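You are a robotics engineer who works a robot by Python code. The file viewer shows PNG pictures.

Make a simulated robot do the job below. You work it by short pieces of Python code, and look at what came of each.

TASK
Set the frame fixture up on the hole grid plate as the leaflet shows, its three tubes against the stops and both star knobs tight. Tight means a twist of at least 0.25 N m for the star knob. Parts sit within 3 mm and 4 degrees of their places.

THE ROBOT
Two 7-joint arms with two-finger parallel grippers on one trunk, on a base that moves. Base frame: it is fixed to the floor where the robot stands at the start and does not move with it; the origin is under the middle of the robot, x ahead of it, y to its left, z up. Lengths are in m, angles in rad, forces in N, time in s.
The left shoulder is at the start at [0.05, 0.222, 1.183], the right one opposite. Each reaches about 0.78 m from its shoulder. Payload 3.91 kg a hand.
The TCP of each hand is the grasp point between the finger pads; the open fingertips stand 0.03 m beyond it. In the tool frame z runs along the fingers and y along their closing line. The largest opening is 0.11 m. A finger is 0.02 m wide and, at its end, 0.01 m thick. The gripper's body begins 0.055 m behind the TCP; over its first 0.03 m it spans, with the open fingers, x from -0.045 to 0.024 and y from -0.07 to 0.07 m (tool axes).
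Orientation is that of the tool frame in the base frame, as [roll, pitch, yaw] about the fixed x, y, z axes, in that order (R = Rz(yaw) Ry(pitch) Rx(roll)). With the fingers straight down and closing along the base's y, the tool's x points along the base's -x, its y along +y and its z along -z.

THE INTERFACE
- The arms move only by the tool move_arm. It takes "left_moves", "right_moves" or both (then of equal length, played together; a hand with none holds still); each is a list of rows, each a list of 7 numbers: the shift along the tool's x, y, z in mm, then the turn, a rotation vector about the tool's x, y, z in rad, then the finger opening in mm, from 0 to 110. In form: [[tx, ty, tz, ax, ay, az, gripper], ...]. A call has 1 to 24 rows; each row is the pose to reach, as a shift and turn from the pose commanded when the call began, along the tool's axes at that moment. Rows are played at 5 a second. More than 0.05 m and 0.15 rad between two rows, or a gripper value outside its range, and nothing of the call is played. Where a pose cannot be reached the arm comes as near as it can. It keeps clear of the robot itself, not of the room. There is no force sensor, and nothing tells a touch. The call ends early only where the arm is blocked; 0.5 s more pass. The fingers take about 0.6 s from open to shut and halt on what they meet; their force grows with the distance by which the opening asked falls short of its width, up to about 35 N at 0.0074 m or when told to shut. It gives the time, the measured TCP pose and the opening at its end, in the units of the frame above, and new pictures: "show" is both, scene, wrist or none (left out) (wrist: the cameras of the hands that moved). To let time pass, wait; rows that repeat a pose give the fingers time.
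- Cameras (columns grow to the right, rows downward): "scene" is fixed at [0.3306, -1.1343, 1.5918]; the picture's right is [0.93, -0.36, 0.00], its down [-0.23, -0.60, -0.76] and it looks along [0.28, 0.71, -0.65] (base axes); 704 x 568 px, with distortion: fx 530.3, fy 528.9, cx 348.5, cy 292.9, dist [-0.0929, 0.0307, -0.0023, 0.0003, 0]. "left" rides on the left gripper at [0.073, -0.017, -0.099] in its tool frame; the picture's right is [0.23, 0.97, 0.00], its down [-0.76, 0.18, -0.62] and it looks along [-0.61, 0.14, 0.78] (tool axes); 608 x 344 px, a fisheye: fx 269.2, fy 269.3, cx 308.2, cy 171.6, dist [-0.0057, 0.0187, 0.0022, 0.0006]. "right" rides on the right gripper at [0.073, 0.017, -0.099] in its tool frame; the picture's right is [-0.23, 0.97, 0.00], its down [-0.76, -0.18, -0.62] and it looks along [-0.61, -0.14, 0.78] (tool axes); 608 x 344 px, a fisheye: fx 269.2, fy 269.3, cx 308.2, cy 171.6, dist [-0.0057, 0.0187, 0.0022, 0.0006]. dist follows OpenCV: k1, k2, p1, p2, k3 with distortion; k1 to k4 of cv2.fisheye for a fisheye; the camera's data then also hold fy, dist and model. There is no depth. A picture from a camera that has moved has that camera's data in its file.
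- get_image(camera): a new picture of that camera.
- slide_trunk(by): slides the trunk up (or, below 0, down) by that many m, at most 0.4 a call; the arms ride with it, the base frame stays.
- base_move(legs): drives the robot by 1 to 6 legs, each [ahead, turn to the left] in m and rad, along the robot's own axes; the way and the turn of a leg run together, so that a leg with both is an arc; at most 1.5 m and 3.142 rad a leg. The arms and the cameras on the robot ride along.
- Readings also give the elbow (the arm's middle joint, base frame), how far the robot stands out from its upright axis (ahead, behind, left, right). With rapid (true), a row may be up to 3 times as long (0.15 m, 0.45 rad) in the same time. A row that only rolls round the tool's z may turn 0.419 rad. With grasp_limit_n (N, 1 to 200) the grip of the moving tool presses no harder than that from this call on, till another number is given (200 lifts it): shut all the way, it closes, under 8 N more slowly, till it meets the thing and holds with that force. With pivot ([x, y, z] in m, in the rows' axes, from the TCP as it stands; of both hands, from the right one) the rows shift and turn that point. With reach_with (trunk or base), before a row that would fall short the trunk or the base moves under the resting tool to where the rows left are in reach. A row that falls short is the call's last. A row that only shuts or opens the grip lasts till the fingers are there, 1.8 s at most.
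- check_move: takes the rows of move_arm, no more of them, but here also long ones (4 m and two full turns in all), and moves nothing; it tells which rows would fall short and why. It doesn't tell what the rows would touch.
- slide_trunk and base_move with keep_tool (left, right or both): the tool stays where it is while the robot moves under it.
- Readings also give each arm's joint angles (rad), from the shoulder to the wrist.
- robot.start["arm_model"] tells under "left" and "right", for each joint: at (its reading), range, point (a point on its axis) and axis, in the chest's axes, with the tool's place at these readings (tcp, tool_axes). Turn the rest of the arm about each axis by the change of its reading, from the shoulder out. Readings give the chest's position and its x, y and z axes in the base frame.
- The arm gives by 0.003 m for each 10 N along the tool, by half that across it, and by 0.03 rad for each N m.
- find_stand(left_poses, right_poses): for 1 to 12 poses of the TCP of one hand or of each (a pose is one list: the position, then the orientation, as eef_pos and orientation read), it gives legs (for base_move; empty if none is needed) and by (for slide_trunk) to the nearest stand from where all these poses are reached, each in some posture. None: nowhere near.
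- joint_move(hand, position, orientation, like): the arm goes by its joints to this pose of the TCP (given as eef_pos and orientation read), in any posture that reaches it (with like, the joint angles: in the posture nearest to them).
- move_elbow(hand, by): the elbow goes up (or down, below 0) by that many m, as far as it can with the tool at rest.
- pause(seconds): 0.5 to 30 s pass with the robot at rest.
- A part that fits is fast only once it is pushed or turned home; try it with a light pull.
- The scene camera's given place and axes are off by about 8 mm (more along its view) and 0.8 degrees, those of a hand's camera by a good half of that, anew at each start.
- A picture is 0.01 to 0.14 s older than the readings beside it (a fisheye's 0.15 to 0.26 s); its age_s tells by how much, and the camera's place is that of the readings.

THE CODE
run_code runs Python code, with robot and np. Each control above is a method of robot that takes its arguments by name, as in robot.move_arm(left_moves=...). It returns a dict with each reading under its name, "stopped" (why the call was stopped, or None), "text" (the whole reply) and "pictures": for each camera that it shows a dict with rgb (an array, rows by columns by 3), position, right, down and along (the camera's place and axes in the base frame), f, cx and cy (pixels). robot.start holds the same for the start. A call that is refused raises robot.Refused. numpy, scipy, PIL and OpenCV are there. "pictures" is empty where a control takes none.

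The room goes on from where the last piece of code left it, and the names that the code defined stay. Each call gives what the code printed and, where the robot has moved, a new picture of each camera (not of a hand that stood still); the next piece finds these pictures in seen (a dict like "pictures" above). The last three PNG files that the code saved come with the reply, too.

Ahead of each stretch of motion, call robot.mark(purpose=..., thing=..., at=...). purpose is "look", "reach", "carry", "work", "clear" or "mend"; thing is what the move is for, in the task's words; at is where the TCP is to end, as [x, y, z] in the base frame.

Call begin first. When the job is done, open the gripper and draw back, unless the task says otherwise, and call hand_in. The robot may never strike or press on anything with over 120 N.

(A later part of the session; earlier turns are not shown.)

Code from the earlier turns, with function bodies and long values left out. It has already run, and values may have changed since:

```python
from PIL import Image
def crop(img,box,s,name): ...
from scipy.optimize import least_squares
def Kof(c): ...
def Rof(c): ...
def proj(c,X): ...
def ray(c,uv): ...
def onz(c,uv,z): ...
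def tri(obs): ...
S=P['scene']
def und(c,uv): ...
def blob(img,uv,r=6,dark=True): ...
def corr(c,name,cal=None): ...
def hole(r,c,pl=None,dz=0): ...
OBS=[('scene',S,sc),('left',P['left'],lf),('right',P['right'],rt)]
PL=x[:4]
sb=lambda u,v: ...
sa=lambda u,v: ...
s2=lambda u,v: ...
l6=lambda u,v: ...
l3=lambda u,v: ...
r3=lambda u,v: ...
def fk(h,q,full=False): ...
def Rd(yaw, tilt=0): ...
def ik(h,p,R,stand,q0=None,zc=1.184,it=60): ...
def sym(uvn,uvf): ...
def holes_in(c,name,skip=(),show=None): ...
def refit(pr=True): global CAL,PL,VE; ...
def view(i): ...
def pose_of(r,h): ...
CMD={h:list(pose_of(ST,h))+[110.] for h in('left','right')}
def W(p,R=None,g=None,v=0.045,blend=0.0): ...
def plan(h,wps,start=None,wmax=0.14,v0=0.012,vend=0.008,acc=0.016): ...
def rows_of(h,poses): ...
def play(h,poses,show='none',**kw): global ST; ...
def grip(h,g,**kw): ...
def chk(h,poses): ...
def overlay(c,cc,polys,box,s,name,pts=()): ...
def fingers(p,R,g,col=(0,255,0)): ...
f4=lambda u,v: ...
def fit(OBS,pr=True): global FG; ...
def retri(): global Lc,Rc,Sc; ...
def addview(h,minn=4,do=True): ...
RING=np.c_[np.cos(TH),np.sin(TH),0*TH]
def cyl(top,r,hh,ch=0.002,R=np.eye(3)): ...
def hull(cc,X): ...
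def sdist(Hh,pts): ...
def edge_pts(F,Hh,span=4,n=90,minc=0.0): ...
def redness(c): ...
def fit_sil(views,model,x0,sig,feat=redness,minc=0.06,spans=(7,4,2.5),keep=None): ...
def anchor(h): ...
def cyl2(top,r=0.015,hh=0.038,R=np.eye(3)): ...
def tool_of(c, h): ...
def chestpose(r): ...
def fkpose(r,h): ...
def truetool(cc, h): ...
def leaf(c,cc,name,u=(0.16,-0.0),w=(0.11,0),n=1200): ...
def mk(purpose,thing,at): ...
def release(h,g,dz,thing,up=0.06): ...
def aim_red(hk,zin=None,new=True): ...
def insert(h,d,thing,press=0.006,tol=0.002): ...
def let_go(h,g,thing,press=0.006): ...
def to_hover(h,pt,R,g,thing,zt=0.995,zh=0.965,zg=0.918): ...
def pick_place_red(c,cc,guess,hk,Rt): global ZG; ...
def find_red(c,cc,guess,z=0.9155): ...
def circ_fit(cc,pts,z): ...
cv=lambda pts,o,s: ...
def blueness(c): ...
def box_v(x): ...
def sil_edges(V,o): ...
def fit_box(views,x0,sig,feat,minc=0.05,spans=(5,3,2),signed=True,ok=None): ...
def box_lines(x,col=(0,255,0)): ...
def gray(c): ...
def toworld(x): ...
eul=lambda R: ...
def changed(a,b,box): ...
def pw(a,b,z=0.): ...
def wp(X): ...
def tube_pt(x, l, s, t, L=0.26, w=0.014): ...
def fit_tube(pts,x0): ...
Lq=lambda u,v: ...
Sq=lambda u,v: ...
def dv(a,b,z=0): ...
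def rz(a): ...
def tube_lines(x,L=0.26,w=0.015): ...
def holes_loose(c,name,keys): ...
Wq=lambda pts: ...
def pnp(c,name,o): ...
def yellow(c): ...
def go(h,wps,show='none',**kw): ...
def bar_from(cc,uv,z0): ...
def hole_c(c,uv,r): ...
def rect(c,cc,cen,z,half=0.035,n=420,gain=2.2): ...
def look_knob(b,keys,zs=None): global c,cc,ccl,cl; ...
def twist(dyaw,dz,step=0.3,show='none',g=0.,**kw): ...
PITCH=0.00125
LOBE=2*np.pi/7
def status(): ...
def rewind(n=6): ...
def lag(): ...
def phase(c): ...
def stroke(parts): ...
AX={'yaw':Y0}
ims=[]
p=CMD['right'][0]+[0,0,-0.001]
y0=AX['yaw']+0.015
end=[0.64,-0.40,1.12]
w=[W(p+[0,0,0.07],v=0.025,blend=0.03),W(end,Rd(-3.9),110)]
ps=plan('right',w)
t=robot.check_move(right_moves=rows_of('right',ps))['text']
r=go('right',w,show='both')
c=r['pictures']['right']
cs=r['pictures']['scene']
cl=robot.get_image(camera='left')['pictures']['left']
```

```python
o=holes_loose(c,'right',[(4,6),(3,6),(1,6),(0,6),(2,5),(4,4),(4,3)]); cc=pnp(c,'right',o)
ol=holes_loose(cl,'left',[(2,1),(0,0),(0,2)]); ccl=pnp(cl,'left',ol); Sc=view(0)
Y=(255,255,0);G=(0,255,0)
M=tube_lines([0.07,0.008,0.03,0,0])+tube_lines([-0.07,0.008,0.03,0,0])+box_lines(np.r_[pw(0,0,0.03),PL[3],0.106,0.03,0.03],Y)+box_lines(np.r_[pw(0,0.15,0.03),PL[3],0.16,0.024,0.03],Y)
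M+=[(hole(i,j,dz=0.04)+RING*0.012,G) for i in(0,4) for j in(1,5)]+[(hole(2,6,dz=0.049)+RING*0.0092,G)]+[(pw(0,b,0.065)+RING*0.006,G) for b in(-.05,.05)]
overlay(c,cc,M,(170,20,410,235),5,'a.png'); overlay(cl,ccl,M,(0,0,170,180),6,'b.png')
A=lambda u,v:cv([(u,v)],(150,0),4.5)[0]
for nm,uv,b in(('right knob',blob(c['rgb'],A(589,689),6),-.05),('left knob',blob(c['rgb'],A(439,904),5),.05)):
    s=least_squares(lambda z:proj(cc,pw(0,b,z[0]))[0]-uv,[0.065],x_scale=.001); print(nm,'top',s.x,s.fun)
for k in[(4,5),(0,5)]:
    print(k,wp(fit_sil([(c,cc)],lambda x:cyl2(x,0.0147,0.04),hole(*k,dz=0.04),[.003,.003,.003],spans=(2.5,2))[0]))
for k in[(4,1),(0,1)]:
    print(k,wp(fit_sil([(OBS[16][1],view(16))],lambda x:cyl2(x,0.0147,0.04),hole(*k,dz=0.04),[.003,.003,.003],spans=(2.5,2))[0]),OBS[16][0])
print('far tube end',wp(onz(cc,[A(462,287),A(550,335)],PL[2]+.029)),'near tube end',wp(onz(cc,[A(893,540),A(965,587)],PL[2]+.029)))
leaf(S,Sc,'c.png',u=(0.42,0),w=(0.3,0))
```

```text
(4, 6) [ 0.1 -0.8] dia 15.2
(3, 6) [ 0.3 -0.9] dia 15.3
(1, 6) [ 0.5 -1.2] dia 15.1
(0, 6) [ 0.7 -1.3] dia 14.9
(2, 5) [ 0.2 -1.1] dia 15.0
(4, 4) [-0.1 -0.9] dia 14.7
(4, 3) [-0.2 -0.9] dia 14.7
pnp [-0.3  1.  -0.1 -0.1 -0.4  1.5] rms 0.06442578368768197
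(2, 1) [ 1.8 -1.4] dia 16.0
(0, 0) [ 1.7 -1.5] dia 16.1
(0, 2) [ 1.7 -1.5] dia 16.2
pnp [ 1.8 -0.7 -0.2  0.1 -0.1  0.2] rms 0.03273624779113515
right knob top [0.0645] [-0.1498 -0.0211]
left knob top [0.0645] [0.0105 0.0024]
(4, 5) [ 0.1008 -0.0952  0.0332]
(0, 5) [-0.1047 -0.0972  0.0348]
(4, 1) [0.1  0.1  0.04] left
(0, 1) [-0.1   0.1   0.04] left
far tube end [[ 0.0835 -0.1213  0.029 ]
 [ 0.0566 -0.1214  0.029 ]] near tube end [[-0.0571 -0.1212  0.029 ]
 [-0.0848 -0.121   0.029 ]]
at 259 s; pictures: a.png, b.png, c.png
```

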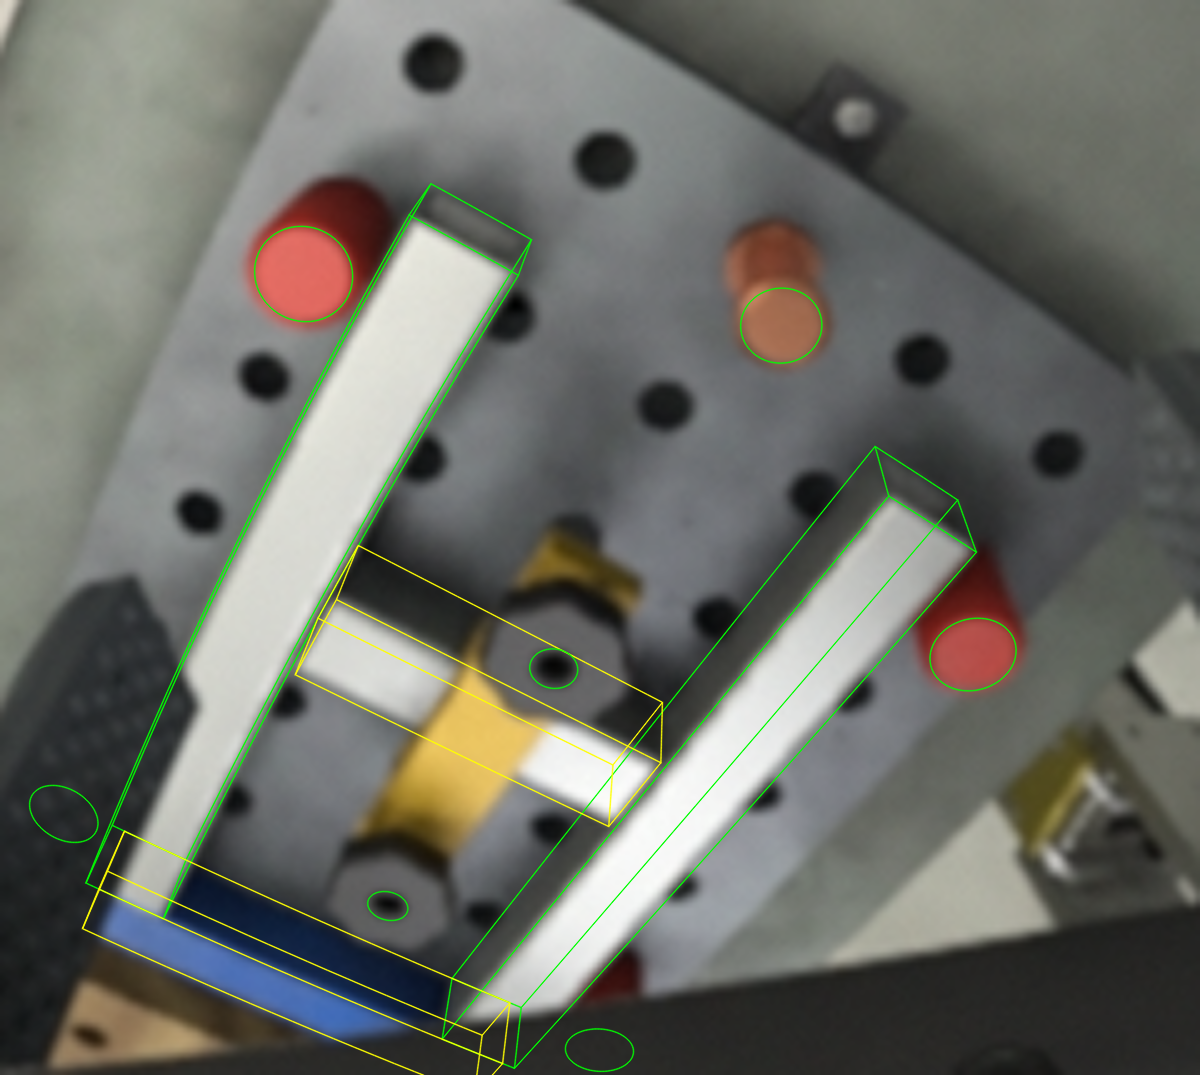

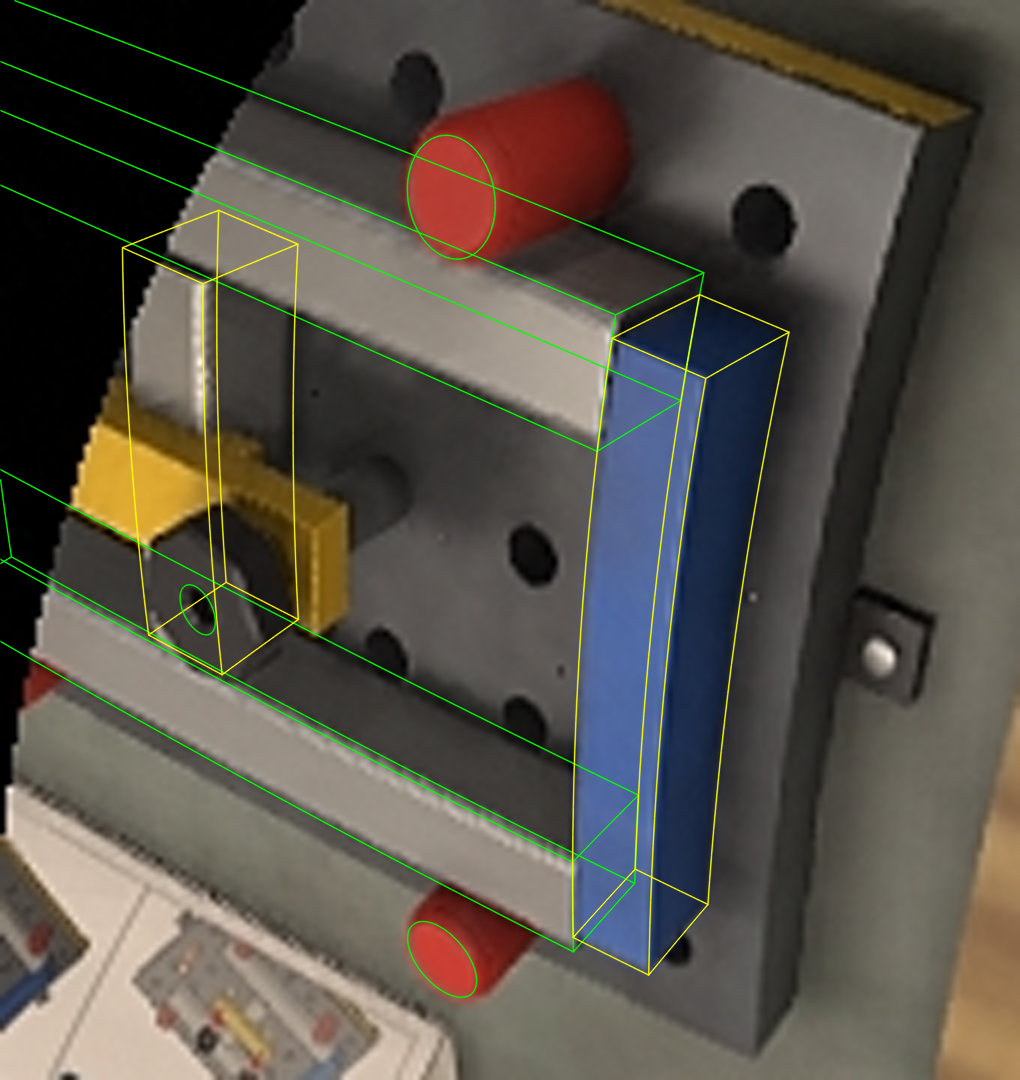

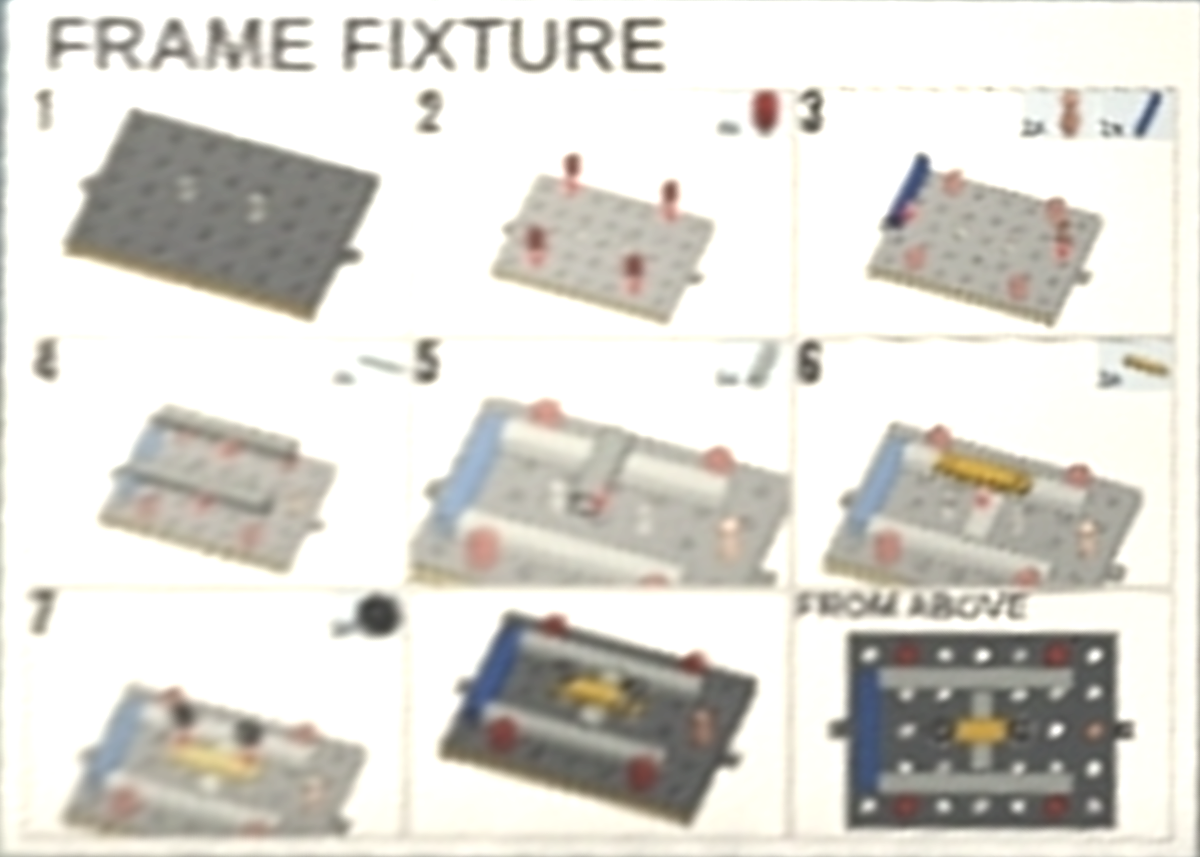

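Request:
hand_in()

```text
Handed in.
```

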